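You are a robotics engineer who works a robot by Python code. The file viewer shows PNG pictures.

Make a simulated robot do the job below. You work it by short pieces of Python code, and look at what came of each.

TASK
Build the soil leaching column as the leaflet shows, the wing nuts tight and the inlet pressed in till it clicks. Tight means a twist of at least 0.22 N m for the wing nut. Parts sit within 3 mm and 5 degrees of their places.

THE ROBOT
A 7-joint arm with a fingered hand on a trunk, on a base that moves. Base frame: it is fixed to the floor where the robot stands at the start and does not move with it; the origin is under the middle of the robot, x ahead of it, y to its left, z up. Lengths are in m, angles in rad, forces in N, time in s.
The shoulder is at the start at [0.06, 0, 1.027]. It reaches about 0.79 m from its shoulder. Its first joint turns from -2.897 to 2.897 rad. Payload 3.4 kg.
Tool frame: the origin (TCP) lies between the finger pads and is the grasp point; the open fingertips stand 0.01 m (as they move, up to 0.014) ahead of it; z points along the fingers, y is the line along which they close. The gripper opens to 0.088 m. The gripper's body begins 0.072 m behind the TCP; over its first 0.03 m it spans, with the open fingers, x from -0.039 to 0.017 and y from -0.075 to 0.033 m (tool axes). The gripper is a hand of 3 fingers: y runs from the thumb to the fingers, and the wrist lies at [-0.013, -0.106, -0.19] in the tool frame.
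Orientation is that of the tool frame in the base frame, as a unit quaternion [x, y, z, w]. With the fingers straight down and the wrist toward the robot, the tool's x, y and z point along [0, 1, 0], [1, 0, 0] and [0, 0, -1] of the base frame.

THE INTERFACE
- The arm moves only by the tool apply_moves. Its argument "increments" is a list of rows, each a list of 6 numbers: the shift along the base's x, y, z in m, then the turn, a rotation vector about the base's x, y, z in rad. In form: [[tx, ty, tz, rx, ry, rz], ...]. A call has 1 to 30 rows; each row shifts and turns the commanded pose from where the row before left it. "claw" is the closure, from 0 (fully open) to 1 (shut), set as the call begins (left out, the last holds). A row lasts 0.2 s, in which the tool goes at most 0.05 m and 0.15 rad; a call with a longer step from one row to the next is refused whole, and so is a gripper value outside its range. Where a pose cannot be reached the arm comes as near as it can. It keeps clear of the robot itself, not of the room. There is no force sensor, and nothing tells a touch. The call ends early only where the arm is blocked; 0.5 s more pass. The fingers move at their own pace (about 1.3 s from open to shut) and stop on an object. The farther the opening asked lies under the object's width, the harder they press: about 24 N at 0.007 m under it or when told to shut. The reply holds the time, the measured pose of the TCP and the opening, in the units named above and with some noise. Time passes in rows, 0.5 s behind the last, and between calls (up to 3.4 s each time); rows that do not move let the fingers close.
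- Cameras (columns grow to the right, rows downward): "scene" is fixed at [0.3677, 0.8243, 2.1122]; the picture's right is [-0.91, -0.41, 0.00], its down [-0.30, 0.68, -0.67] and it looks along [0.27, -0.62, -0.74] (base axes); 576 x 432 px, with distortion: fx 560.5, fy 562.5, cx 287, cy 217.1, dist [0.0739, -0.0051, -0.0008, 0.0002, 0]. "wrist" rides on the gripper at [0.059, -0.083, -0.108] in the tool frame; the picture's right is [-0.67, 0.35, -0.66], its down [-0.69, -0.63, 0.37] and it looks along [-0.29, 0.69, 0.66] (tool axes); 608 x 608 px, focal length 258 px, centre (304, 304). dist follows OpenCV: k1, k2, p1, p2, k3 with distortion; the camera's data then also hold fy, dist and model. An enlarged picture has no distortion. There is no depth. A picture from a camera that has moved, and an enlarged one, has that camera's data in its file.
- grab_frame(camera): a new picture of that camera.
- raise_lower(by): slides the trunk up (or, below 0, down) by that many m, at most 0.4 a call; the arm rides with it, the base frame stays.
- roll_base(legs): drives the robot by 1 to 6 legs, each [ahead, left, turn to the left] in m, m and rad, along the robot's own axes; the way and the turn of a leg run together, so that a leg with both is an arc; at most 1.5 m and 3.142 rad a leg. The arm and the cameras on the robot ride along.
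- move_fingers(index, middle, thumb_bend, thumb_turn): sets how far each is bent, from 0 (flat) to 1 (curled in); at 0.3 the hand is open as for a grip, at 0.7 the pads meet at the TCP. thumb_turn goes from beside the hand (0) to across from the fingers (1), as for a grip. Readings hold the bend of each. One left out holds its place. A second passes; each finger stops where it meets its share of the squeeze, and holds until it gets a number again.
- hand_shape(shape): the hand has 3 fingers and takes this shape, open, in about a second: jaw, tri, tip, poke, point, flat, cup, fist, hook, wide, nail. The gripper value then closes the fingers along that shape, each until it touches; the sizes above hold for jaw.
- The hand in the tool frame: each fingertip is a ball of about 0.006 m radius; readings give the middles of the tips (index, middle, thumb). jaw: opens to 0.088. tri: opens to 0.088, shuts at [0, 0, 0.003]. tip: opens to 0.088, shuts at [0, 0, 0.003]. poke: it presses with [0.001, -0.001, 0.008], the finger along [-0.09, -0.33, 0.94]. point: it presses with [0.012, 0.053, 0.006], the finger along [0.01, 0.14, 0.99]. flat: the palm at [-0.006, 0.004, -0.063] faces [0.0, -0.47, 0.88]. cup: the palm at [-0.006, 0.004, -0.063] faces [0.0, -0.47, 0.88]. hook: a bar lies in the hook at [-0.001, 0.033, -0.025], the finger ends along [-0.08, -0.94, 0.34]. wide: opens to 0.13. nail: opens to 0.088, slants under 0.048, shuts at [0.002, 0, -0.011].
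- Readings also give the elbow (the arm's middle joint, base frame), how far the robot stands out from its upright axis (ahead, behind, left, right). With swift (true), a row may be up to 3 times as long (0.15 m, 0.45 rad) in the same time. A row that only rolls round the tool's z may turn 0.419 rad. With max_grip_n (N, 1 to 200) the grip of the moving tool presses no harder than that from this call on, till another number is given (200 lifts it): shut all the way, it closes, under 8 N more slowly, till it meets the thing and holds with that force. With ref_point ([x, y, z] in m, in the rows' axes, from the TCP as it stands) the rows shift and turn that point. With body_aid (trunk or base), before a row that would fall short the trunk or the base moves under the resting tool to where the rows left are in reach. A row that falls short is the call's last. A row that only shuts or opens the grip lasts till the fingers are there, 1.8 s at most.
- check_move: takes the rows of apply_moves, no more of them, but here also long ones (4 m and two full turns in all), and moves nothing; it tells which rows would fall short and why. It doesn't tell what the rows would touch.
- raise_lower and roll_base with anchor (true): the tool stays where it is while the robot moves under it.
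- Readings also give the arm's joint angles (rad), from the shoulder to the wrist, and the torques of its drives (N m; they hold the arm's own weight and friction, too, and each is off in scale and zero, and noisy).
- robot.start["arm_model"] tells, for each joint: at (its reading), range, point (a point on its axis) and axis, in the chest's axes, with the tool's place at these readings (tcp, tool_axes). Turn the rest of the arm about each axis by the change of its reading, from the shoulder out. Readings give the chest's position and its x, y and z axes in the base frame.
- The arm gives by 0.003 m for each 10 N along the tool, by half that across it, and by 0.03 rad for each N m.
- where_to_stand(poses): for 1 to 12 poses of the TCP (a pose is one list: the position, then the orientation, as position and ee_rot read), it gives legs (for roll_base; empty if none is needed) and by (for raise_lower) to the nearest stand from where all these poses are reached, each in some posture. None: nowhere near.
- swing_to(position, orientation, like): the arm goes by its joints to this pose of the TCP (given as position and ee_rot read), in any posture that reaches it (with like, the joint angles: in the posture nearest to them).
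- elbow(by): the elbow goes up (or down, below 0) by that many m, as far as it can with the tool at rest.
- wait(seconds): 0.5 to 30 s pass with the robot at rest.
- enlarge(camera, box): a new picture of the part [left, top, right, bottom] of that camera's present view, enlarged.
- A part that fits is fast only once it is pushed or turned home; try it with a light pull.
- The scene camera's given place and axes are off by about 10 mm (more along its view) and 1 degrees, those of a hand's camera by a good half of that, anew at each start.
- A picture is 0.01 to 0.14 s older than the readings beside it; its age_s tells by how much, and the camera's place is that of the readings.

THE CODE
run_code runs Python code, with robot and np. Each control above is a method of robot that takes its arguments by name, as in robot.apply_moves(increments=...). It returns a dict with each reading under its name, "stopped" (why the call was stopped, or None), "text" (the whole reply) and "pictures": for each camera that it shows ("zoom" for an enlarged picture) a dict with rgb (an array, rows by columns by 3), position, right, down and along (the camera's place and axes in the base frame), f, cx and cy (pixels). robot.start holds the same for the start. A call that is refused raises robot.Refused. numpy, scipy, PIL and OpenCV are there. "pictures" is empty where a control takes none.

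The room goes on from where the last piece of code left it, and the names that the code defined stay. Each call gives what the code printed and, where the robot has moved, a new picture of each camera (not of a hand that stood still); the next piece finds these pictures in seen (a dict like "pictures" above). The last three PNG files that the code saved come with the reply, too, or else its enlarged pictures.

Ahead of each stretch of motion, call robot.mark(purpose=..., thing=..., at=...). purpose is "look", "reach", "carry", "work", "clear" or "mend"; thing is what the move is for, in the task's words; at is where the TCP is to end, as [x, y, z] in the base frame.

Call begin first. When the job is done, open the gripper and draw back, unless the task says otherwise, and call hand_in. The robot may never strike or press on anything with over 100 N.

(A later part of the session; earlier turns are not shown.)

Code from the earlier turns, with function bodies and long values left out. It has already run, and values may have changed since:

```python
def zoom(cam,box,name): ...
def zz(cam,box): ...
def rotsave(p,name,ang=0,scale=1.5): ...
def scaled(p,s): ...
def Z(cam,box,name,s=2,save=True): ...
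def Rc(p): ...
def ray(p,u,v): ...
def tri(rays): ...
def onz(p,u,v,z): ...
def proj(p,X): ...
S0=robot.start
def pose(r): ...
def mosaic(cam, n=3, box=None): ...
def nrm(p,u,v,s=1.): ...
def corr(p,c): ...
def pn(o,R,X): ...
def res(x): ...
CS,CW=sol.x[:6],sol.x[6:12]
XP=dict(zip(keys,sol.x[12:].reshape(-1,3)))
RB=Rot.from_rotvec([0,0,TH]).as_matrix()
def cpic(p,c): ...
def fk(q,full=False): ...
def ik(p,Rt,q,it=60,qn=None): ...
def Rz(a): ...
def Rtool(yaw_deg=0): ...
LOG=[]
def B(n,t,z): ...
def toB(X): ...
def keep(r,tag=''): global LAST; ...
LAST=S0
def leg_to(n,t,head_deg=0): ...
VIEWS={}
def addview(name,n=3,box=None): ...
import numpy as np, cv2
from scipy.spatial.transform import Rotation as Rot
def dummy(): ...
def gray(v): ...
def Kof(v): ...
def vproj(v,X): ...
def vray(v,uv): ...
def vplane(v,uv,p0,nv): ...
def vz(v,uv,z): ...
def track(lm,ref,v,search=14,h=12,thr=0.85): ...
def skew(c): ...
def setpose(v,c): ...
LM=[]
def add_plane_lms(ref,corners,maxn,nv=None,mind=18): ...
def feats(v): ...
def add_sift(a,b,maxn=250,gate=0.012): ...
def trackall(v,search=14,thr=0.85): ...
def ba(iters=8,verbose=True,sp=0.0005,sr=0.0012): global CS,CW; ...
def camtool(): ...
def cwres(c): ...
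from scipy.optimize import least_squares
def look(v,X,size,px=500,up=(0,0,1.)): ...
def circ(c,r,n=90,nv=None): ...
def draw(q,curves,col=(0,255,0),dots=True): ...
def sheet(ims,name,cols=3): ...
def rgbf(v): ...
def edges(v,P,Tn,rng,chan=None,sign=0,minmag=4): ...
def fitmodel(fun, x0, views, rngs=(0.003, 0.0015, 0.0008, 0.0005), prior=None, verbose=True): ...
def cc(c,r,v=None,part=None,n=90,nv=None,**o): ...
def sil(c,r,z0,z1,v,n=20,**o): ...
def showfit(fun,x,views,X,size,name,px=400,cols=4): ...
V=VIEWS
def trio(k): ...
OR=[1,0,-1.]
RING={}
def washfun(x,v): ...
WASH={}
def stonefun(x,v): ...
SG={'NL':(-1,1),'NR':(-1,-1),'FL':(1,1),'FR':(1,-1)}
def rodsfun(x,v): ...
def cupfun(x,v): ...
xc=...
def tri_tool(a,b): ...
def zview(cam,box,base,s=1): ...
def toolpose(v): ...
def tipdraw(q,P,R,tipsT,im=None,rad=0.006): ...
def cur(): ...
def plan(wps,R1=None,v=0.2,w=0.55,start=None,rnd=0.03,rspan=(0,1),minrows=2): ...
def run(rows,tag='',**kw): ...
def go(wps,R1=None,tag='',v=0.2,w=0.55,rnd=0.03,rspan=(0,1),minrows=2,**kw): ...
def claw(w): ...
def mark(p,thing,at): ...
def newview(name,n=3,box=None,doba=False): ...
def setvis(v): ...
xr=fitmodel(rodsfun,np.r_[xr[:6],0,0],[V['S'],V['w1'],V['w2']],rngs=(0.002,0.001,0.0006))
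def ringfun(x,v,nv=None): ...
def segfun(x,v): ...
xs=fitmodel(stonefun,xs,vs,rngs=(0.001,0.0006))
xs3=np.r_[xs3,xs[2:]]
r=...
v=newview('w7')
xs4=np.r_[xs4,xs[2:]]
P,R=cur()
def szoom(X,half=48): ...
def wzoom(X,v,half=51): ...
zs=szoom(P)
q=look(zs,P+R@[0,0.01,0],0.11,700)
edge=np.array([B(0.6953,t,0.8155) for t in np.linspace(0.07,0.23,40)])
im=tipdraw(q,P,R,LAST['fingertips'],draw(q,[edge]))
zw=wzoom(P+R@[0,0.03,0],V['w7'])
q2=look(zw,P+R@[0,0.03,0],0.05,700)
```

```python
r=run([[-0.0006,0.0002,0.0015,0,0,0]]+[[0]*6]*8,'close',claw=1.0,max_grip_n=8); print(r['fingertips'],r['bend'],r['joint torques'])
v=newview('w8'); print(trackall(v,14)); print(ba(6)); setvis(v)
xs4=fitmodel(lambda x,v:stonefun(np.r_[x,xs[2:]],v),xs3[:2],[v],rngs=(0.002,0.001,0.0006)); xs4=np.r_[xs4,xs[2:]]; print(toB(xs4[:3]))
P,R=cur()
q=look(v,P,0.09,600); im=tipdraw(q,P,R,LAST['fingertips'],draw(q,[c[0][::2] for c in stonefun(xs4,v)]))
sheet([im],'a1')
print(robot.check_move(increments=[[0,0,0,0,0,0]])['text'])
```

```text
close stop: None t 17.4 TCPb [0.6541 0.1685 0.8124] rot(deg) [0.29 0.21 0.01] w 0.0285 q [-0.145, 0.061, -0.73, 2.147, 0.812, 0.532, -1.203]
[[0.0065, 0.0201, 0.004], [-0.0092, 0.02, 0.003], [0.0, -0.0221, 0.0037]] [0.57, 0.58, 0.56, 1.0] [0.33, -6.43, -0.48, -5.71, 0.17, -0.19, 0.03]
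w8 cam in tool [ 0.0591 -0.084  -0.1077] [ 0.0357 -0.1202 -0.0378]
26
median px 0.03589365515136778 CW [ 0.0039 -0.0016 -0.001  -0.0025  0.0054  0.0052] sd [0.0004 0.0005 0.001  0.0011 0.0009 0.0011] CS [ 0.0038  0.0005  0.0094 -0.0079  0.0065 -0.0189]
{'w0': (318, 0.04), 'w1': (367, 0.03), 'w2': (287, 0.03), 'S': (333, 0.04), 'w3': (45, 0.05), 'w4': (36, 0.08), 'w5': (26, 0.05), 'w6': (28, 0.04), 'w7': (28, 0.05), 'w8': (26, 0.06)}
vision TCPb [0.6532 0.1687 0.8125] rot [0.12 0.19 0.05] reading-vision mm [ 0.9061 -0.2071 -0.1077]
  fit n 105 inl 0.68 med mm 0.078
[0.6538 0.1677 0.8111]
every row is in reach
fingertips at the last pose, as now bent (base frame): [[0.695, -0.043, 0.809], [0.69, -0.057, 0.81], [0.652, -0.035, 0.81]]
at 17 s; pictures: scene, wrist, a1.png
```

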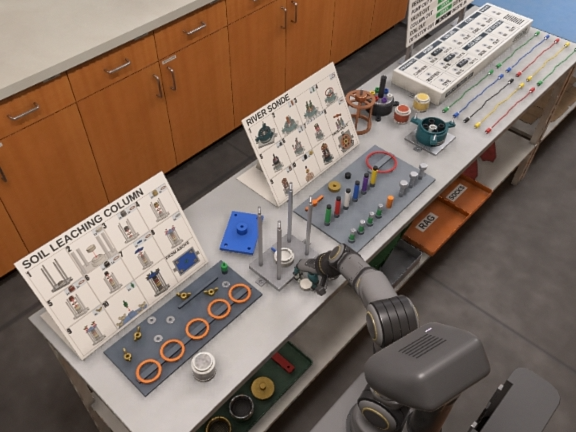

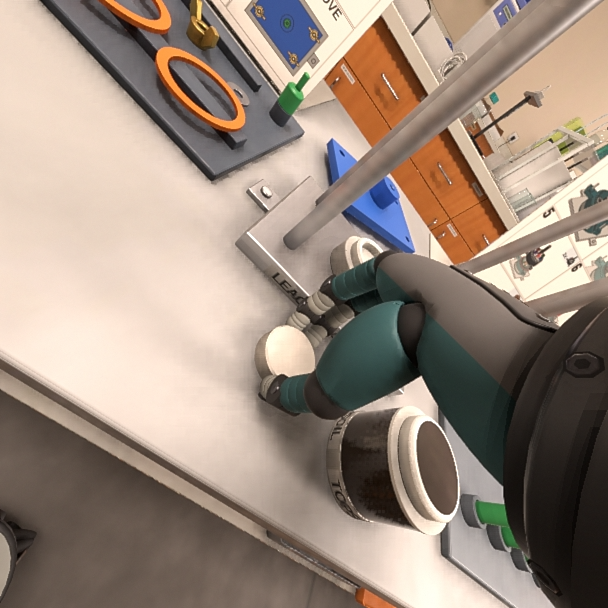

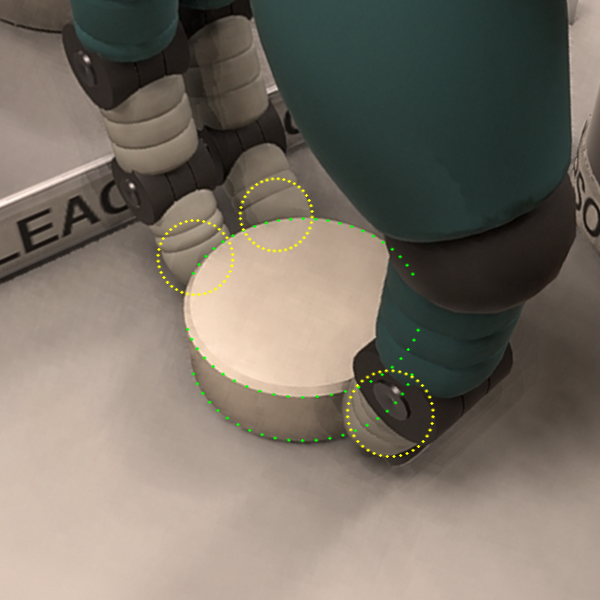

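```python
lib=r'''
def localize(v,curves=None,rngs=(0.002,0.001,0.0005),verbose=True,search=14):
    # pose of one new hand view against the frozen map
    ob=[]
    for lm in LM:
        if lm.get('dead') or len(lm['obs'])<2: continue
        u=track(lm,VIEWS[lm['ref']],v,search,thr=0.85)
        if u is not None: ob.append((lm['X'],u))
    X=np.array([o[0] for o in ob]).reshape(-1,3);U=np.array([o[1] for o in ob]).reshape(-1,2)
    o0,R0=corr(v,CW)
    def setp(x): v['o']=o0+x[:3]; v['R']=R0@Rot.from_rotvec(x[3:]).as_matrix()
    x=np.zeros(6); curves=static if curves is None else curves
    for rng in (None,)+tuple(rngs):
        setp(x); C=curves(v) if rng else []
        E=[edges(v,P,T,rng,**o) for P,T,o in C]
        def res(y):
            setp(y); r=[y/np.array([.0008]*3+[.0015]*3)*0.5]
            if len(X): r.append(((vproj(v,X)[0]-U)/0.2).ravel())
            for (P,T,o),(u,nr,ok) in zip(C,E):
                uv,zc=vproj(v,P); r.append((((uv-u)*nr).sum(1)/np.hypot(0.7,0.00015*v['f']/zc))[ok])
            return np.concatenate(r)
        s=least_squares(res,x,loss='cauchy',f_scale=1.0 if rng else 3.0,x_scale=0.001); x=s.x
    setp(x)
    if verbose: print('loc: lms',len(X),'edge pts',len(s.fun)-6-2*len(X),'med',round(float(np.median(np.abs(s.fun))),2),'dev mm',x[:3]*1000,'mrad',x[3:]*1000)
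    return v
def static(v):
    out=[]
    for k,c in RODS.items(): out+=sil(c,0.006,max(0.825,v.get('zmin',0)),1.02,v,n=24)
    for k,x in RING.items(): out+=[cc(x[:3],x[3],v,-1,n=40,chan=OR),cc(x[:3],x[4],v,1,n=40,chan=OR)]
    for k,x in WASH.items(): out+=[cc(x[:3],x[3],v,-1,n=20)]
    return out
NV=[100]
def here(n=3,box=None,loc=True):
    m=mosaic('wrist',n,box); m['read']={k:v for k,v in LAST.items() if k not in('pictures','text')}; NV[0]+=1; m['name']='v%d'%NV[0]
    setpose(m,CW)
    if loc: localize(m)
    setvis(m); HV[m['name']]=m
    for k in list(HV)[:-12]: HV.pop(k)
    print('torques',LAST['joint torques'],'chest',toB(LAST['chest position']))
    return m
'''
open('lib5.py','w').write(lib); exec(lib)
HV={}
vs=[V[k] for k in['S','w0','w1','w2']]
def ringtop(x,v): return [cc(x[:3],x[3],v,-1,chan=OR),cc(x[:3],x[4],v,1,chan=OR),cc(x[:3],x[3],v,1,chan=OR),cc(x[:3],x[4],v,-1,chan=OR)][:2]
for k in RING:
    x=fitmodel(lambda x,v:ringtop(np.r_[x,0.03,0.024],v),RING[k][:3]+RB@[-0.0007,0.0009,0],vs+([V['w3'],V['w4'],V['w8']] if k in('r1','r2') else []),rngs=(0.0015,0.0008,0.0005)); RING[k]=np.r_[x,0.03,0.024,0.003]; print(k,toB(x))
for k in WASH:
    x=fitmodel(washfun,WASH[k],vs,rngs=(0.0015,0.001,0.0005)); WASH[k]=x; print(k,toB(x[:3]),x[3:])
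xr=fitmodel(rodsfun,np.r_[xr[:6],0,0],[V[k] for k in['S','w1','w2','w3','w8']],rngs=(0.002,0.001,0.0006)); print(toB(np.r_[xr[:2],0]),np.degrees(xr[2]),xr[3:])
xc=fitmodel(cupfun,np.r_[xr[:2],xc[2:]],[V['S'],V['w0'],V['w2']],rngs=(0.001,0.0006)); print(toB(np.r_[xc[:2],0]),xc[2:])
COL=np.r_[xr[:2],0]; RODS={k:COL+Rz(xr[2])@np.array([a*0.035,b*0.06,0]) for k,(a,b) in SG.items()}
P,R=cur(); ST_T=R.T@(xs4[:3]-P); print('stone in tool',ST_T)
tg=COL+[0,0,0]-Rtool(0)@ST_T; tg[2]=0.857
p=toB(P); g=toB(tg)
mark('carry','porous stone',tg-[0,0,0.007])
rows=plan([B(p[0],g[1]+0.003,0.868),B(g[0],g[1],0.868),tg],Rtool(0),v=0.1,rnd=0.025)
r=run(np.r_[rows,np.zeros((1,6))],'to cup')
v=here()
P,R=cur()
def heldfun(x,v):
    nv=[x[3],x[4],1]; c=x[:3]
    return [cc(c,0.018,v,nv=nv),cc(c+np.array(nv)*0.0008,0.0172,v,nv=nv),cc(c-np.array(nv)*0.0107,0.018,v,1)]
xh=fitmodel(heldfun,np.r_[P+R@ST_T,0,0],[v],rngs=(0.001,0.0005,0.0003),prior=[.002,.002,.002,.03,.03]); print('held',toB(xh[:3]),xh[3:],'col',toB(COL))
q=look(v,P-[0,0,0.015],0.11,800); im=draw(q,[c[0][::2] for c in heldfun(xh,v)]); q['rgb']=im
sheet([draw(q,[c[0][::2] for c in cupfun(xc,v)],(255,0,0))],'a1')
```

```text
fit n 630 inl 0.98 med mm 0.028
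r1 [0.7638 0.3196 0.8184]
  fit n 568 inl 0.97 med mm 0.029
r2 [0.7684 0.3919 0.8183]
  fit n 360 inl 0.99 med mm 0.03
r3 [0.7655 0.471  0.8184]
  fit n 360 inl 1.0 med mm 0.033
r4 [0.7647 0.5545 0.8184]
  fit n 360 inl 0.99 med mm 0.029
r5 [0.7637 0.6289 0.8184]
  fit n 160 inl 1.0 med mm 0.028
wa1 [0.8177 0.3218 0.8093] [0.0109 0.0043]
  fit n 160 inl 0.97 med mm 0.029
wa2 [0.8423 0.4988 0.8094] [0.0108 0.0043]
  fit n 160 inl 0.94 med mm 0.025
wa3 [0.8769 0.5329 0.8094] [0.0109 0.0043]
  fit n 160 inl 0.97 med mm 0.03
wa4 [0.8217 0.5558 0.8094] [0.0108 0.0044]
  fit n 775 inl 0.8 med mm 0.057
[0.7549 0.1495 0.    ] -18.102871054207828 [ 0.035   0.06    0.006  -0.0001  0.    ]
  fit n 846 inl 0.68 med mm 0.085
[0.7549 0.1495 0.    ] [0.8149 0.0288 0.8307 0.8387 0.023  0.0188 0.831 ]
stone in tool [-0.001   0.0006  0.0014]
to cup stop: None t 20.0 TCPb [0.7552 0.1496 0.8574] rot(deg) [ 0.37 -0.27  0.01] w 0.0285 q [-0.099, 0.396, -0.709, 1.639, 0.857, 0.764, -1.009]
loc: lms 26 edge pts 99 med 0.19 dev mm [ 1.0226 -0.5039  0.8551] mrad [-1.3087 -0.2116 -0.4205]
vision TCPb [0.7555 0.1502 0.8576] rot [ 0.18 -0.23  0.09] reading-vision mm [-0.3002 -0.6862 -0.2143]
torques [0.88, -10.19, -1.24, -6.13, 0.33, -0.36, 0.01] chest [0.2201 0.3274 0.897 ]
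  fit n 164 inl 0.71 med mm 0.069
held [0.7543 0.1497 0.858 ] [0.0038 0.0008] col [0.7549 0.1495 0.    ]
at 20 s; pictures: scene, wrist, a1.png
```

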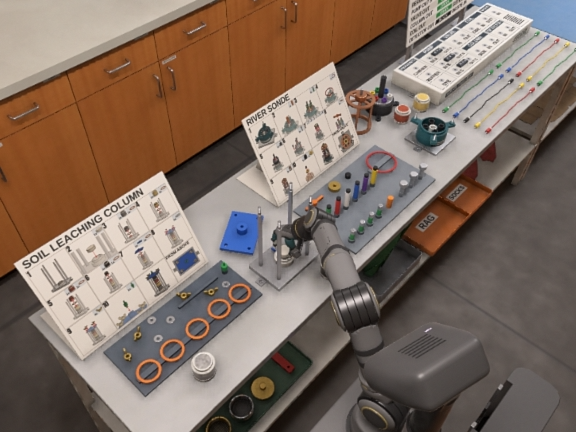

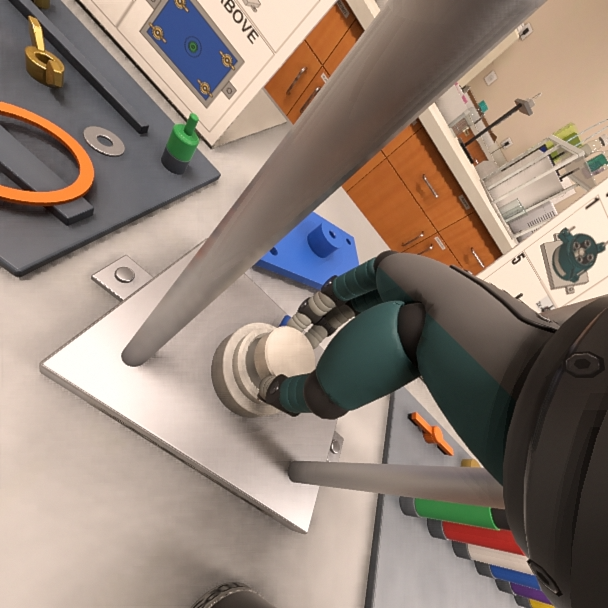

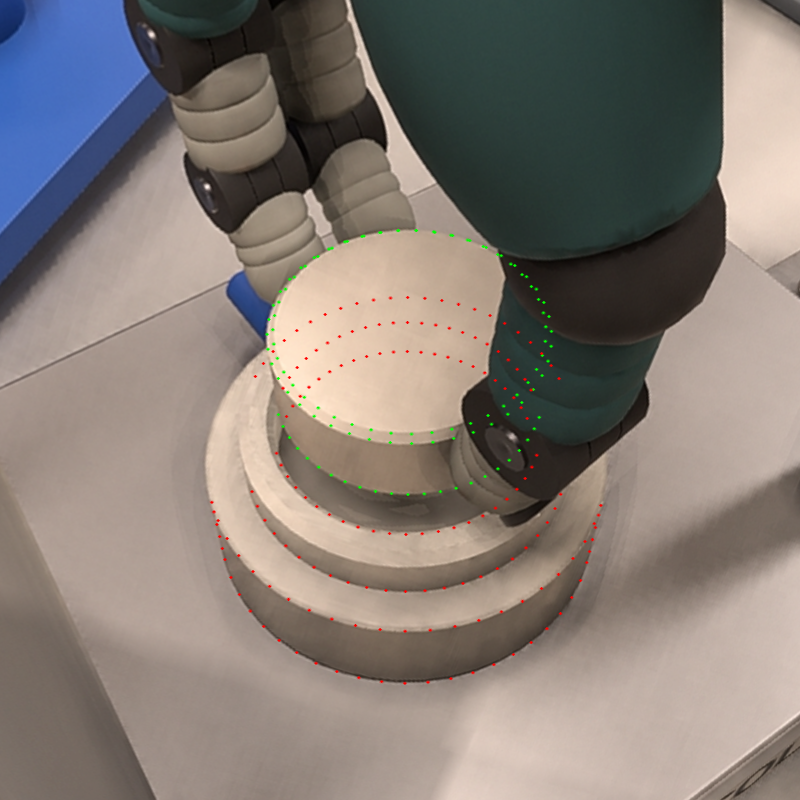

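```python
def held2(x,v):
    c=x[:3]; return [cc(c,x[3],v),cc(c+[0,0,0.0008],x[3]-0.0008,v),cc(c-[0,0,0.0107],x[3],v,1)]
v8=V['w8']
x8=fitmodel(lambda x,v:held2(np.r_[x[:2],0.8111,x[2]],v),np.r_[xs4[:2],0.018],[v8],rngs=(0.0006,0.0003)); print(toB(np.r_[x8[:2],0.8111]),x8[2])
P8,R8=toolpose(v8); T8=R8.T@(np.r_[x8[:2],0.8111]-P8)
xh=fitmodel(lambda x,v:held2(np.r_[x,x8[2]],v),P+R@T8,[v],rngs=(0.0006,0.0003)); print(T8,R.T@(xh-P),toB(xh),toB(P+R@T8))
xcv=fitmodel(lambda x,v:[cupfun(np.r_[x,xc[2:]],v)[i] for i in (0,1,6,7,8)],xc[:2],[v],rngs=(0.0006,0.0003)); print(toB(np.r_[xcv,0]))
dummy()
```

```text
fit n 168 inl 0.67 med mm 0.072
[0.6538 0.1676 0.8111] 0.01808305529662285
  fit n 159 inl 0.69 med mm 0.067
[-0.0011  0.0006  0.0014] [-0.0008 -0.0009  0.0001] [0.7546 0.1494 0.8575] [0.7561 0.1492 0.8562]
  fit n 151 inl 0.74 med mm 0.074
[0.7549 0.1496 0.    ]
at 20 s; pictures: dummy.png
```

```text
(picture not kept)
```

```python
d=B(-0.0003,0.0005,-0.0072)
r=run([np.r_[d*f,0,0,0] for f in (0.3,0.35,0.25,0.1,0)],'lower')
v=here(); P,R=cur()
xh=fitmodel(lambda x,v:held2(np.r_[x,x8[2]],v)[:2],P+R@T8,[v],rngs=(0.001,0.0006,0.0003)); print(R.T@(xh-P),toB(xh),toB(P+R@T8))
q=look(v,P-[0,0,0.01],0.08,600); zs=szoom(P)
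sheet([q['rgb'],look(zs,P-[0,0,0.01],0.08,600)['rgb']],'a1')
```

```text
lower stop: None t 21.3 TCPb [0.7547 0.1493 0.8516] rot(deg) [ 0.37 -0.27  0.01] w 0.0285 q [-0.091, 0.4, -0.698, 1.658, 0.873, 0.745, -1.03]
loc: lms 26 edge pts 94 med 0.2 dev mm [-0.2691 -0.5545  0.4236] mrad [ 0.4885 -1.127   0.5478]
vision TCPb [0.7545 0.1503 0.8502] rot [ 0.17 -0.24  0.07] reading-vision mm [ 0.2341 -1.0449  1.3857]
torques [0.89, -11.11, -1.38, -5.87, 0.25, -0.32, 0.0] chest [0.2201 0.3274 0.897 ]
  fit n 126 inl 0.7 med mm 0.061
[-0.0009 -0.0008  0.0002] [0.7537 0.1494 0.85  ] [0.755  0.1492 0.8488]
at 21 s; pictures: scene, wrist, a1.png
```

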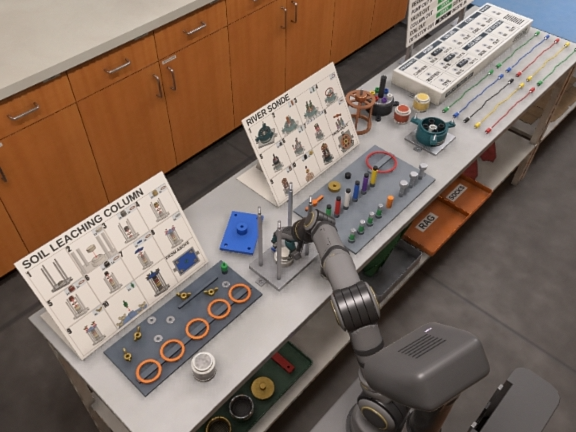

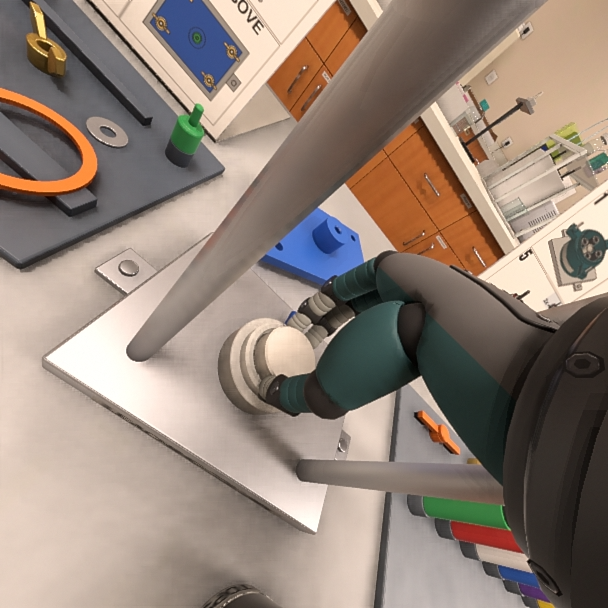

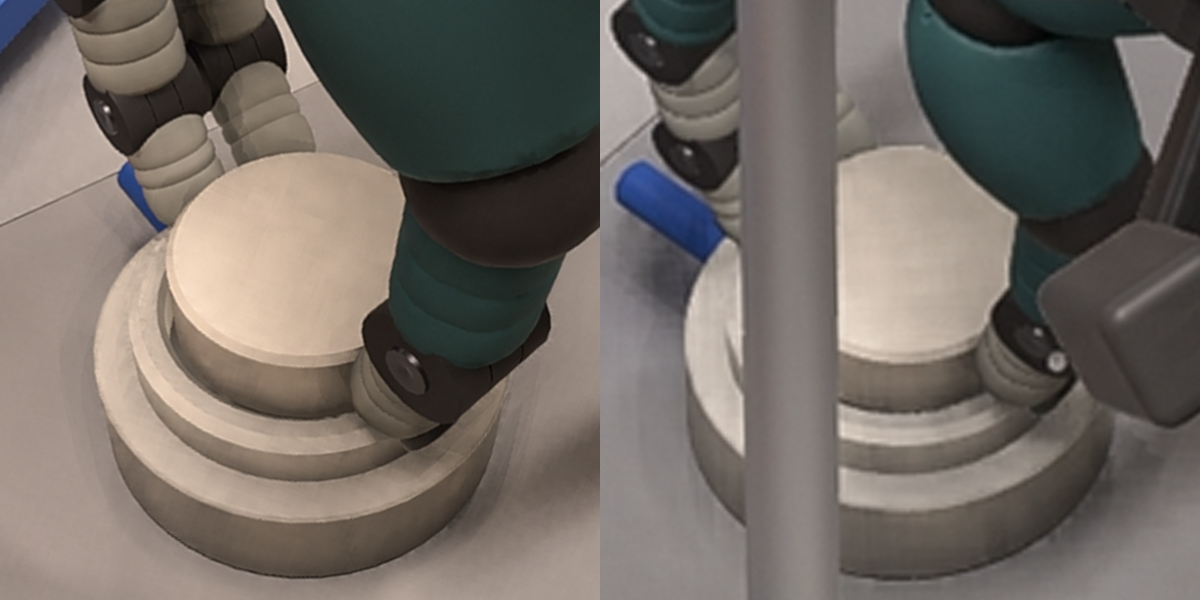

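```python
r=run([np.r_[B(0.0003,0,-0.0008),0,0,0]],'lower')
mark('clear','porous stone',cur()[0])
r=run([[0]*6]*3,'open',claw=claw(0.048))
v=here(); P,R=cur()
xh=fitmodel(lambda x,v:held2(np.r_[x,x8[2]],v)[:2],COL+[0,0,0.8424],[v],rngs=(0.002,0.001,0.0006,0.0003)); print(toB(xh))
q=look(v,P-[0,0,0.01],0.08,600)
sheet([q['rgb']],'a1')
```

```text
lower stop: None t 22.0 TCPb [0.7559 0.1511 0.8496] rot(deg) [ 0.37 -0.27  0.01] w 0.0272 q [-0.091, 0.403, -0.696, 1.656, 0.874, 0.744, -1.03]
open stop: None t 23.5 TCPb [0.7558 0.1512 0.8493] rot(deg) [ 0.37 -0.27  0.01] w 0.0477 q [-0.091, 0.401, -0.696, 1.658, 0.874, 0.744, -1.031]
loc: lms 25 edge pts 95 med 0.25 dev mm [-0.3162 -0.3547 -0.9345] mrad [ 1.891  -0.1528  1.4425]
vision TCPb [0.755  0.1507 0.8492] rot [ 0.16 -0.23  0.07] reading-vision mm [0.8415 0.5248 0.0558]
torques [0.3, -10.59, -1.35, -6.16, 0.25, -0.26, 0.05] chest [0.2201 0.3275 0.897 ]
  fit n 163 inl 0.57 med mm 0.07
[0.7561 0.1483 0.8417]
at 24 s; pictures: scene, wrist, a1.png
```

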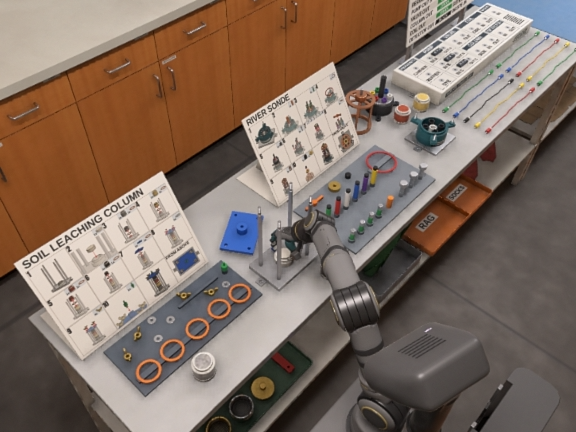

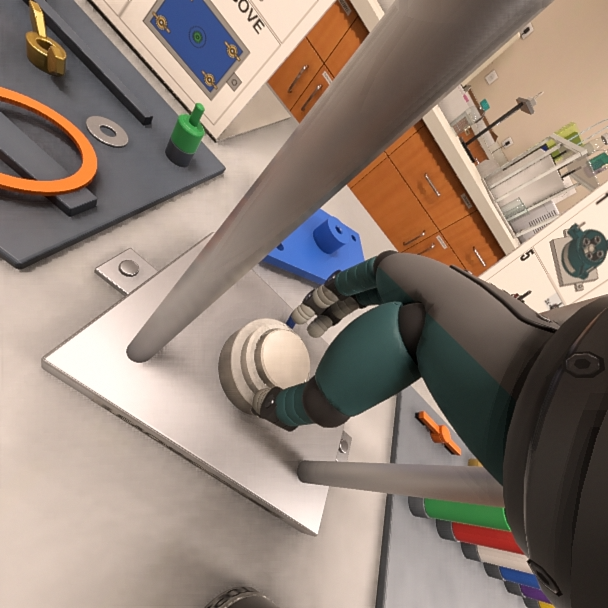

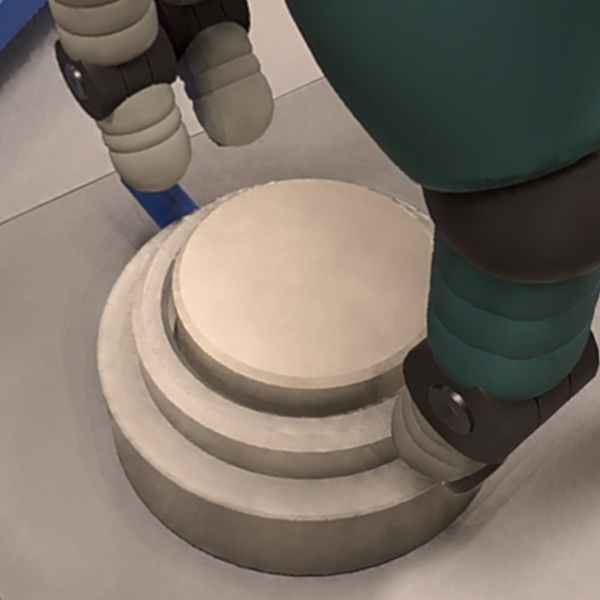

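```python
lib=r'''
def chain(pts,rs,k=4):
    out=[]
    for (a,b,ra,rb) in zip(pts[:-1],pts[1:],rs[:-1],rs[1:]):
        for s in np.linspace(0,1,k): out.append(np.r_[np.array(a)*(1-s)+np.array(b)*s,ra*(1-s)+rb*s])
    return out
def handmodel(w,held=None):
    h=w/2; S=[];N=[]
    def add(n,l): S.extend(l);N.extend([n]*len(l))
    add('index',chain([(0.005,h+0.006,0.0035),(0.006,0.6*h+0.02,-0.009),(0.007,0.2*h+0.031,-0.031),(0.009,0.0255,-0.066)],[0.007,0.009,0.01,0.011]))
    add('middle',chain([(-0.009,h+0.006,0.003),(-0.010,0.6*h+0.025,-0.007),(-0.012,0.2*h+0.038,-0.031),(-0.014,0.0255,-0.068)],[0.007,0.009,0.01,0.011]))
    add('thumb',chain([(0,-h-0.007,0.0035),(0,-0.75*h-0.012,-0.016),(-0.002,-0.4*h-0.02,-0.044),(-0.004,-0.028,-0.08)],[0.008,0.01,0.013,0.017]))
    for x in(-0.02,0.002): add('palm',chain([(x,0.016,-0.075),(x-0.002,-0.03,-0.105)],[0.014,0.018]))
    add('flange',chain([(-0.013,-0.052,-0.118),(-0.013,-0.106,-0.19)],[0.035,0.036],5))
    add('wrist',chain([(-0.028,-0.106,-0.19),(0.002,-0.106,-0.19)],[0.037,0.037],2))
    add('cam',chain([(0.02,-0.07,-0.135),(0.064,-0.094,-0.118)],[0.01,0.012],4)+[np.array([0.063,-0.092,-0.117,0.02])])
    if held is not None: add('held',[np.array(x) for x in held])
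    return np.array(S),N
def obstacles():
    O={k:(c[:2],0.006,1.058) for k,c in RODS.items()}; O.update(OBS); return O
def clearance(rows,w,held=None,start=None,skip=(),top=3):
    P,R=cur() if start is None else start
    S,N=handmodel(w,held); best={}
    for i,row in enumerate(np.repeat(np.array(rows)/4,4,0)):
        P=P+row[:3]; R=Rot.from_rotvec(row[3:]).as_matrix()@R
        X=S[:,:3]@R.T+P
        D={}
        for k,(c,r,zt) in obstacles().items():
            if k in skip: continue
            dr=np.linalg.norm(X[:,:2]-c,axis=1)-r; dz=X[:,2]-zt
            D[k]=np.where((dr>0)&(dz>0),np.hypot(dr,dz),np.maximum(dr,dz))-S[:,3]
        Xb=toB(X)
        for k,(t0,t1) in {'leaf1':(0.30,0.72),'leaf2':(-0.42,0.005)}.items():
            a=np.clip((Xb[:,0]-0.913)*0.5+(Xb[:,2]-0.803)*0.866,0,0.3); Q=np.c_[0.913+0.5*a,np.clip(Xb[:,1],t0,t1),0.803+0.866*a]
            D[k]=np.linalg.norm(Xb-Q,axis=1)-S[:,3]
        for k,d in D.items():
            j=d.argmin()
            if k not in best or d[j]<best[k][0]: best[k]=(d[j],N[j],i//4)
    b=sorted(best.items(),key=lambda a:a[1][0])[:top]
    print('clear:',[(k,round(float(v[0])*1000),v[1],v[2]) for k,v in b],'rows',len(rows))
    return b[0][1][0]
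'''
open('lib6.py','w').write(lib); exec(lib)
SEG={}
def segtop(x,v): return [cc(x[:3],0.02,v)]
for k,vv in (('gravel',vs),('topsoil',vs+[V['w3'],V['w8']])):
    def f_(x,v):
        c=np.r_[x[:2],0]; return [cc(c+[0,0,x[2]],x[3],v),cc(c+[0,0,x[2]-0.008],0.029,v,1)]+sil(c,0.0287,0.815,0.84,v,10)
    x=fitmodel(f_,np.r_[XP[k][:2]+(RB@[-0.001,0.001,0])[:2],0.8517,0.02],vv,rngs=(0.0015,0.0008,0.0005)); SEG[k]=np.r_[x[:2],0.7997]; print(k,toB(x[:3]),x[3])
OBS={'gravel':(SEG['gravel'][:2],0.029,0.852),'topsoil':(SEG['topsoil'][:2],0.029,0.852),'stack':(COL[:2],0.029,0.843),'inlet':(XP['inlet'][:2],0.008,0.855)}
c=toB(RING['r5'][:3]); cb=toB(COL)
tg=B(c[0],c[1]+0.001,0.842)
rows=plan([B(cb[0]-0.003,cb[1]+0.001,0.878),B(0.635,cb[1]+0.001,0.885),B(0.635,0.30,0.89),B(c[0],c[1]+0.001,0.89),tg],Rtool(0),v=0.2,rnd=[0.018,0.04,0.1,0.04])
d=clearance(rows,0.074,skip=('stack',)); print(robot.check_move(increments=rows.tolist())['text'])
if d>0.003:
    mark('reach','sealing ring',B(c[0],c[1],0.82))
    r=run(np.r_[rows,np.zeros((1,6))],'to r5',claw=claw(0.074)); print(r['fingertips'])
    v=here(); P,R=cur()
    x=fitmodel(lambda x,v:ringtop(np.r_[x,0.8184,0.03,0.024],v),RING['r5'][:2],[v],rngs=(0.002,0.001,0.0005)); print(toB(np.r_[x,0]),c)
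dummy()
```

```text
fit n 603 inl 0.78 med mm 0.052
gravel [0.6706 0.5328 0.8514] 0.020420598383523694
  fit n 930 inl 0.61 med mm 0.085
topsoil [0.6354 0.0851 0.8515] 0.020309645899535794
clear: [('NR', 10, 'flange', 0), ('NL', 23, 'middle', 5), ('FR', 25, 'palm', 0)] rows 19
every row is in reach
fingertips at the last pose, as now bent (base frame): [[0.95, 0.358, 0.838], [0.946, 0.344, 0.839], [0.892, 0.372, 0.84]]
to r5 stop: None t 28.5 TCPb [0.7627 0.6283 0.8417] rot(deg) [-0.09  0.07  0.01] w 0.0733 q [-0.475, 0.583, 0.265, 1.321, -0.731, 0.84, 1.044]
[[0.0052, 0.0423, 0.0044], [-0.01, 0.0432, 0.0024], [0.0005, -0.0434, 0.0012]]
loc: lms 105 edge pts 191 med 0.26 dev mm [ 0.434   0.3163 -0.1942] mrad [0.7577 0.9814 0.904 ]
vision TCPb [0.7644 0.6294 0.8421] rot [-0.24 -0.01 -0.  ] reading-vision mm [-1.6922 -1.1348 -0.3753]
torques [0.72, -14.22, 0.23, -6.2, -0.19, -0.34, 0.01] chest [0.22   0.3268 0.8973]
  fit n 80 inl 0.96 med mm 0.013
[0.7636 0.629  0.    ] [0.7637 0.6289 0.8184]
at 29 s; pictures: scene, wrist, dummy.png
```

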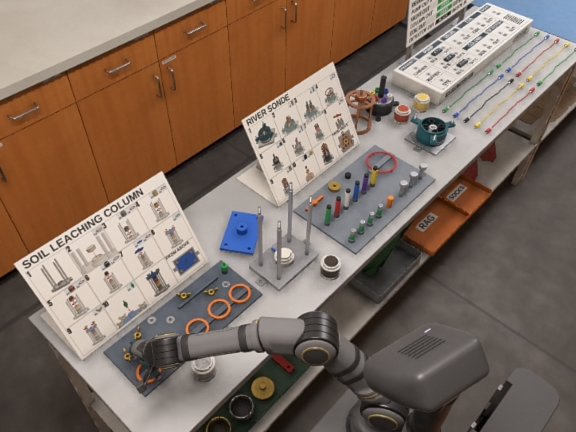

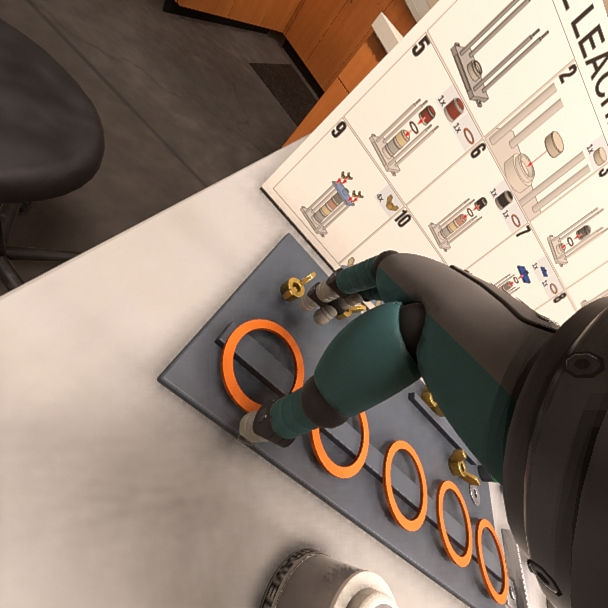

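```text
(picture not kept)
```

```python
v=HV[list(HV)[-1]]; VR5=v
zn=wzoom(XP['n4'],v)
Q=[look(x,XP['n4']-[0,0,0.002],0.06,500) for x in (zn,V['w0'],V['w2'])]
sheet([q['rgb'] for q in Q],'a1')
```

```text
at 29 s; pictures: a1.png
```

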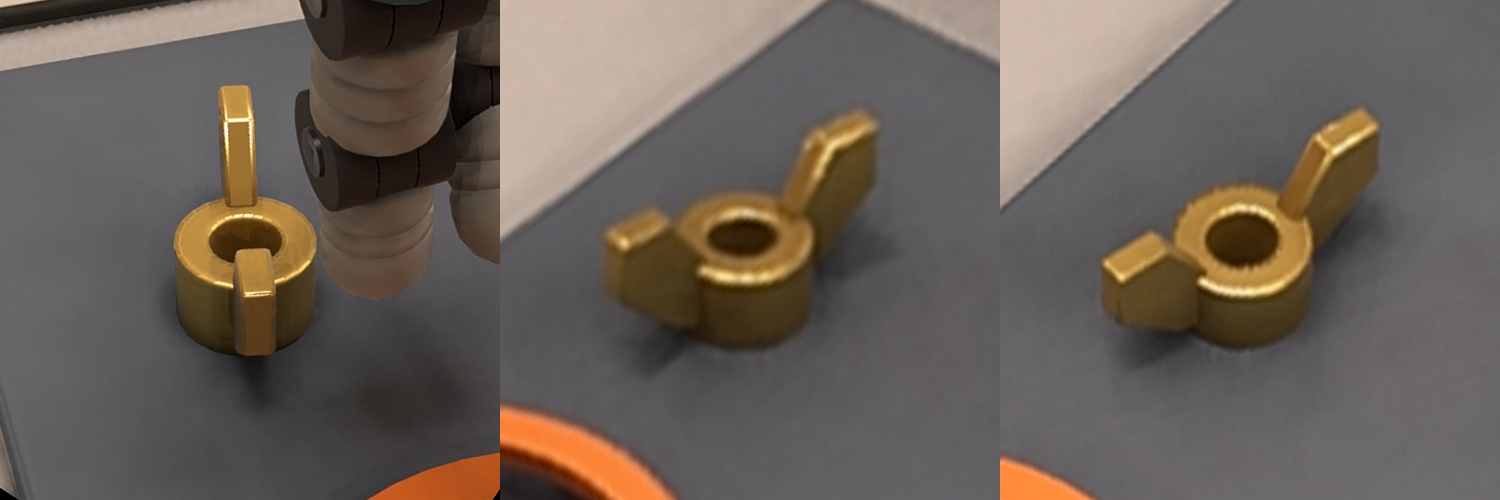

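```python
def vtri(*a):
    X,e=tri([(q['o'],vray(q,uv)[0]) for q,uv in a]); return X,round(max(e)*1000,2)
hub,e=vtri((Q[0],(245,241)),(Q[2],(242,238))); print(toB(hub),e)
for nm,a,b in [('near out top',(258,295),(109,268)),('near in top',(253,251),(158,240)),('far out top',(235,87),(370,115)),('far in top',(235,119),(325,142)),('near out bot',(258,353),(108,308))]:
    X,e=vtri((Q[0],a),(Q[2],b)); d=toB(X-hub); print(nm,d,np.hypot(*d[:2]).round(4),np.degrees(np.arctan2(d[1],d[0])).round(1),e)
Rg=Rtool(-12)
tg=RING['r5'][:3]-Rg@[-0.001,0,0]; tg[2]=0.8169+0.0032
rows=plan([tg],Rg,v=0.05,w=0.4,rspan=(0,0.7))
r=run(np.r_[rows,np.zeros((1,6))],'down',claw=claw(0.069)); print(r['fingertips'],r['joint torques'])
v=here(); P,R=cur()
x=fitmodel(lambda x,v:ringtop(np.r_[x,0.8184,0.03,0.024],v),RING['r5'][:2],[v],rngs=(0.002,0.001,0.0005)); print(toB(np.r_[x,0]),R.T@(np.r_[x,0.8169]-P))
q=look(v,P,0.12,600); sheet([tipdraw(q,P,R,LAST['fingertips'])],'a1')
```

```text
[0.834  0.6397 0.8181] 0.06
near out top [-0.0188  0.0045  0.009 ] 0.0194 166.5 0.17
near in top [-0.012   0.0028  0.009 ] 0.0123 166.7 0.07
far out top [ 0.0187 -0.0045  0.0089] 0.0192 -13.6 0.2
far in top [ 0.0123 -0.0027  0.0086] 0.0126 -12.2 0.01
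near out bot [-0.0192  0.0048  0.001 ] 0.0197 166.1 0.44
down stop: None t 30.1 TCPb [0.7639 0.6286 0.8197] rot(deg) [  0.41  -0.02 -11.75] w 0.0706 q [-0.567, 0.648, 0.185, 1.279, -0.777, 0.927, 1.286]
[[0.0063, 0.0396, 0.0047], [-0.0102, 0.0412, 0.0029], [-0.0003, -0.0405, 0.0029]] [-0.13, -14.12, -0.11, -6.03, -0.32, -0.3, 0.09]
loc: lms 118 edge pts 128 med 0.32 dev mm [ 0.4657 -0.0156 -0.4036] mrad [-0.084   1.3285  0.1281]
vision TCPb [0.7642 0.6296 0.8202] rot [  0.27   0.02 -11.76] reading-vision mm [-0.2535 -1.0279 -0.4628]
torques [-0.13, -14.12, -0.11, -6.03, -0.32, -0.3, 0.09] chest [0.22   0.3268 0.8973]
  fit n 62 inl 0.98 med mm 0.022
[0.7636 0.629  0.    ] [-0.0007 -0.0004  0.0033]
at 30 s; pictures: scene, wrist, a1.png
```

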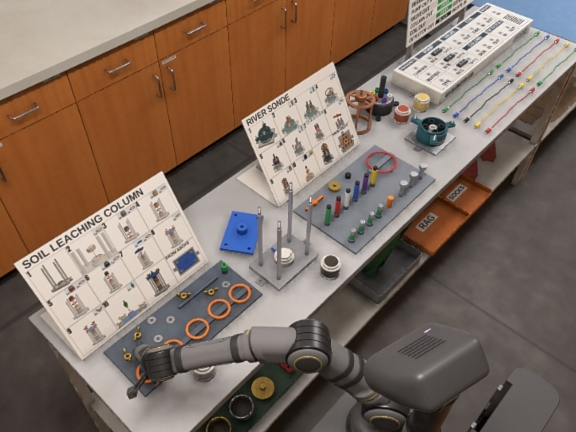

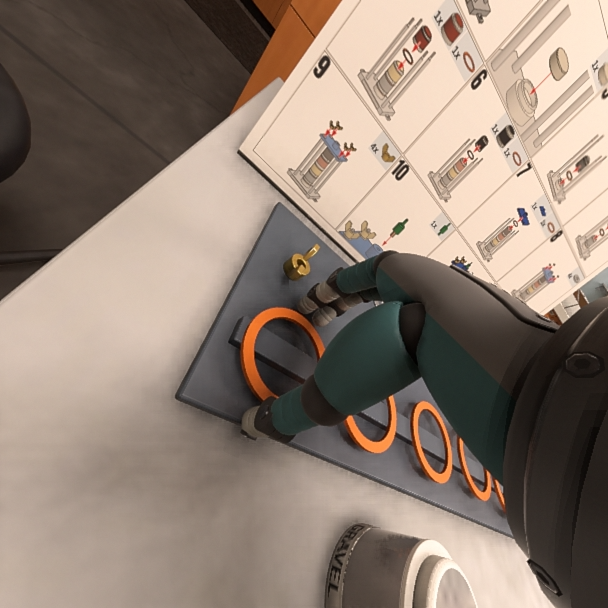

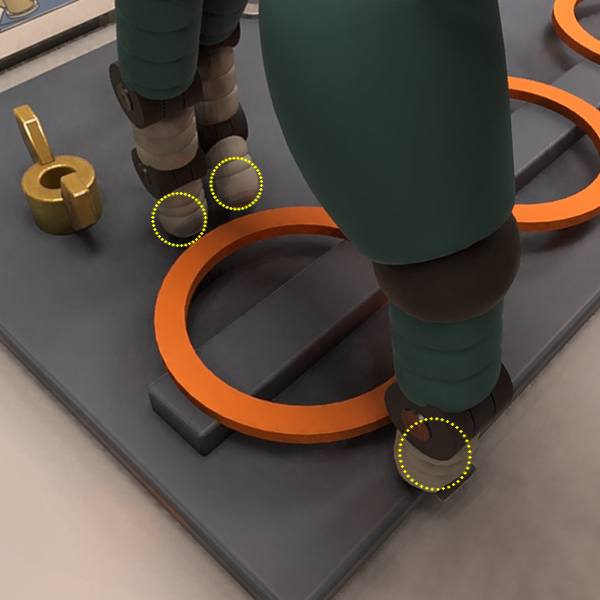

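```python
r=run([[0]*6],'close',claw=1.0,max_grip_n=6); print(r['fingertips'],r['joint torques'])
v=here(); P,R=cur()
def ring3(x,v):
    nv=[x[3],x[4],1]; return [cc(x[:3],0.03,v,nv=nv,chan=OR),cc(x[:3],0.024,v,nv=nv,chan=OR)]
def ringfit(v,c0,rngs=(0.002,0.001,0.0005,0.0003),nv0=(0,0)):
    def f(x,v):
        nv=np.array([x[3],x[4],1]); nv/=np.linalg.norm(nv); out=[]
        for rad,far_top in((0.03,True),(0.024,False)):
            P=circ(np.zeros(3),rad,120,nv); T=np.roll(P,-1,0)-np.roll(P,1,0); T/=np.linalg.norm(T,axis=1)[:,None]
            d=v['o']-np.array(c0); d[2]=0; facing=(circ(np.zeros(3),1,120)@d)>0
            low=facing if far_top else ~facing      # silhouette is the lower edge there
            out.append((P+x[:3]-np.outer(low,nv)*0.003,T,dict(chan=[1,0,-1.6],sign=-1 if far_top else 1,minmag=8)))
        return out
    sg=1
    x=fitmodel(lambda x,v:[(P,T,dict(o,sign=o['sign']*RSG)) for P,T,o in f(x,v)],np.r_[c0,nv0],v if isinstance(v,list) else [v],rngs=rngs,prior=[.005,.005,.005,.1,.1])
    return x,f
for RSG in(1,-1):
    x,f=ringfit(v,RING['r5'][:3]); print(RSG,toB(x[:3]),x[3:],R.T@(x[:3]-P))
q=look(v,P,0.11,600); sheet([tipdraw(q,P,R,LAST['fingertips'])],'a1')
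```

```text
close stop: None t 31.5 TCPb [0.764  0.6286 0.8197] rot(deg) [  0.41  -0.02 -11.75] w 0.056 q [-0.567, 0.648, 0.185, 1.279, -0.777, 0.925, 1.286]
[[0.0052, 0.0331, 0.0038], [-0.0101, 0.0321, 0.0036], [-0.0001, -0.0354, 0.0032]] [0.31, -14.29, -0.04, -6.4, -0.27, -0.25, 0.05]
loc: lms 117 edge pts 129 med 0.39 dev mm [ 0.629   0.0099 -0.5768] mrad [-0.3532  1.6103  0.109 ]
vision TCPb [0.7643 0.6296 0.8201] rot [  0.26   0.02 -11.74] reading-vision mm [-0.2509 -1.0534 -0.4059]
torques [0.31, -14.29, -0.04, -6.4, -0.27, -0.25, 0.05] chest [0.22   0.3268 0.8973]
  fit n 68 inl 0.57 med mm 0.115
1 [0.7677 0.6347 0.8199] [-0.1282  0.2549] [0.0056 0.0023 0.0002]
  fit n 160 inl 0.86 med mm 0.042
-1 [0.7644 0.6294 0.8189] [ 0.004  -0.0085] [-0.0002  0.0002  0.0012]
at 32 s; pictures: scene, wrist, a1.png
```

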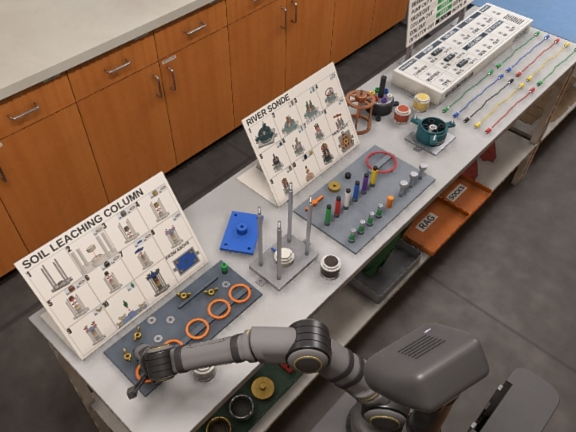

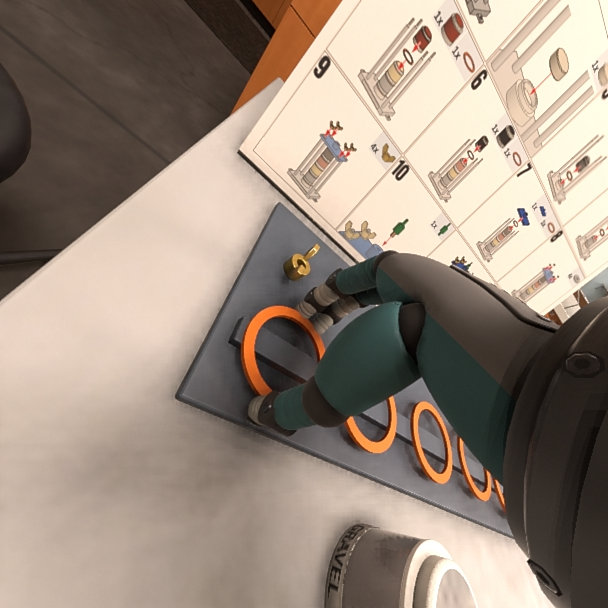

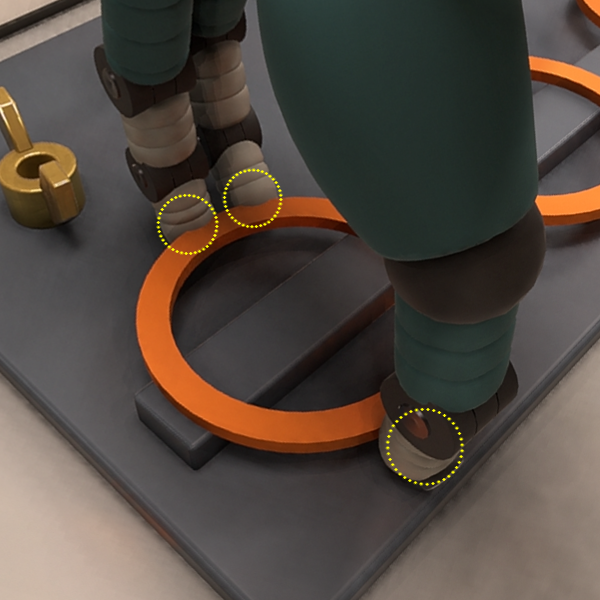

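```python
RSG=-1; RT=R.T@(x[:3]-P); RING.pop('r5')
RC=Rtool(-3)
HELD_RING=[np.r_[0.027*np.cos(a),0.027*np.sin(a),0.003,0.003] for a in np.linspace(0,6.28,16)]
def to_column(T,zh,ztravel,held,w,via=(),v=0.2,skip=('stack',),Rc_=None):
    Rc_=RC if Rc_ is None else Rc_
    P,R=cur(); p=toB(P); tg=COL-Rc_@T; tg[2]=zh; g=toB(tg); zin=max(zh+0.016,ztravel-0.012)
    rows=plan([B(p[0],p[1],ztravel)]+list(via)+[B(0.632,g[1],max(ztravel,zin)),B(g[0],g[1],zin),tg],Rc_,v=v,rnd=[0.035]+[0.1]*len(via)+[0.04,0.014],rspan=(0.05,0.6))
    # gentler over the last stretch
    d=clearance(rows,w,held,skip=skip); c=robot.check_move(increments=rows[:30].tolist())['text'].split('\n')[0]; print(c)
    return rows,d,tg
rows,d,tg=to_column(RT,0.851,0.888,HELD_RING,0.06,via=[B(0.635,0.30,0.888)],v=0.17)
if d>0.004:
    mark('carry','sealing ring',tg-[0,0,0.015])
    r=run(np.r_[rows,np.zeros((1,6))],'to col')
    v=here(); P,R=cur()
    x,f=ringfit(v,P+R@RT); print(toB(x[:3]),x[3:],R.T@(x[:3]-P),'col',toB(COL))
    q=look(v,P-[0,0,0.01],0.11,600); sheet([draw(q,[c[0][::3] for c in f(x,v)])],'a1')
```

```text
clear: [('NR', 12, 'flange', 21), ('NL', 24, 'held', 19), ('FR', 24, 'palm', 21)] rows 23
every row is in reach
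to col stop: None t 37.3 TCPb [0.7547 0.1484 0.852 ] rot(deg) [-0.03  0.16 -3.29] w 0.0547 q [-0.241, 0.438, -0.873, 1.667, 0.923, 0.754, -0.99]
loc: lms 23 edge pts 93 med 0.22 dev mm [ 1.1035 -0.0731  0.7171] mrad [ 1.4333 -0.1027  0.4344]
vision TCPb [0.7545 0.15   0.8515] rot [-0.16  0.13 -3.3 ] reading-vision mm [ 0.1406 -1.5604  0.489 ]
torques [-0.45, -9.61, -1.58, -6.21, 0.19, -0.36, 0.08] chest [0.2207 0.3272 0.8972]
  fit n 161 inl 0.81 med mm 0.043
[0.7547 0.1501 0.8495] [0.0057 0.0221] [0.0002 0.0002 0.002 ] col [0.7549 0.1495 0.    ]
at 37 s; pictures: scene, wrist, a1.png
```

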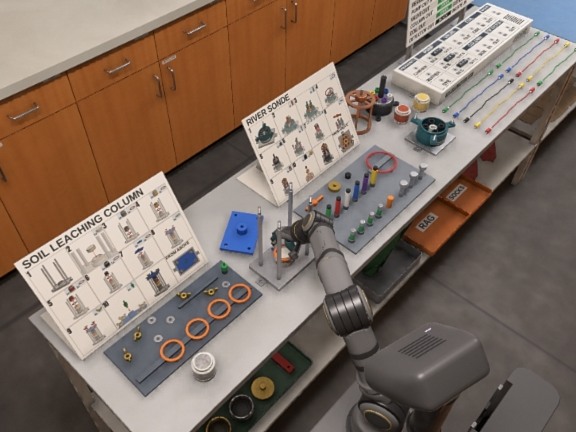

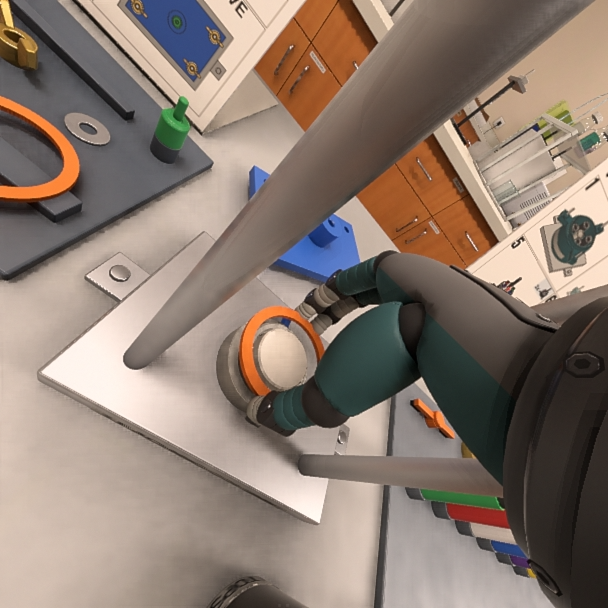

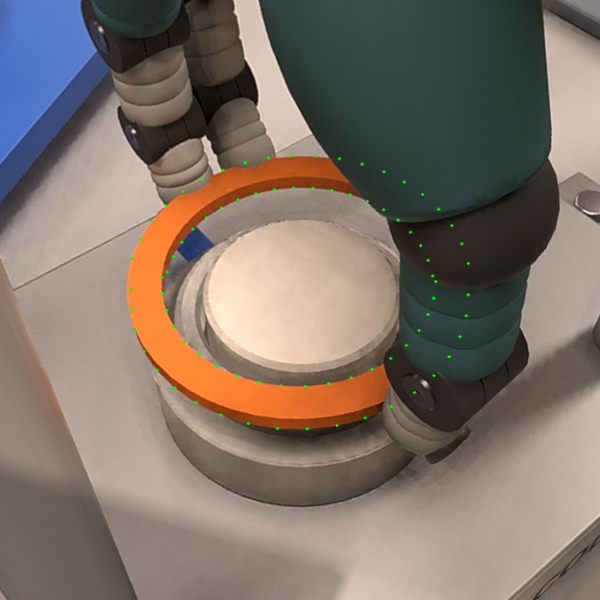

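```python
def lower(d,tag='lower',n=None,**kw):
    d=np.array(d,float); n=n or max(3,int(np.linalg.norm(d[:3])/0.005)+2)
    u=np.sin(np.linspace(0,1,n+1)*np.pi/2)**1.5
    if len(d)==3: d=np.r_[d,0,0,0]
    return run(np.diff(u)[:,None]*d,tag,**kw)
r=lower(np.r_[(COL-x[:3])[:2],0.8347-x[2]]); print(r['joint torques'],r['fingertips'])
v=here(); P,R=cur()
x,f=ringfit(v,P+R@RT); print(toB(x[:3]),x[3:],R.T@(x[:3]-P))
if x[2]<0.8365 and np.hypot(*x[3:])<0.08:
    mark('clear','sealing ring',P)
    r=run([[0]*6]*2,'open',claw=claw(0.074))
    v=here(); P,R=cur()
    x,f=ringfit(v,COL+[0,0,0.8337]); print(toB(x[:3]),x[3:])
q=look(v,P,0.11,500); sheet([draw(q,[c[0][::3] for c in f(x,v)])],'a1')
```

```text
lower stop: None t 38.4 TCPb [0.7567 0.1497 0.8368] rot(deg) [ 0.    0.   -3.36] w 0.0541 q [-0.222, 0.45, -0.845, 1.691, 0.958, 0.721, -1.03]
[0.6, -8.85, -1.29, -4.05, 0.09, -0.11, -0.01] [[0.0042, 0.0324, 0.0036], [-0.0093, 0.0297, 0.0034], [0.0015, -0.0348, 0.0023]]
loc: lms 22 edge pts 84 med 0.2 dev mm [ 0.5247 -0.2582  0.4192] mrad [-0.2865 -0.2696 -0.8822]
vision TCPb [0.7547 0.15   0.8377] rot [-0.17  0.02 -3.36] reading-vision mm [ 1.9305 -0.3169 -0.8783]
torques [0.6, -8.85, -1.29, -4.05, 0.09, -0.11, -0.01] chest [0.2207 0.3271 0.8972]
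  fit n 150 inl 0.66 med mm 0.102
[0.7569 0.15   0.8354] [-0.0651  0.1384] [0.0001 0.0022 0.0023]
at 38 s; pictures: scene, wrist, a1.png
```

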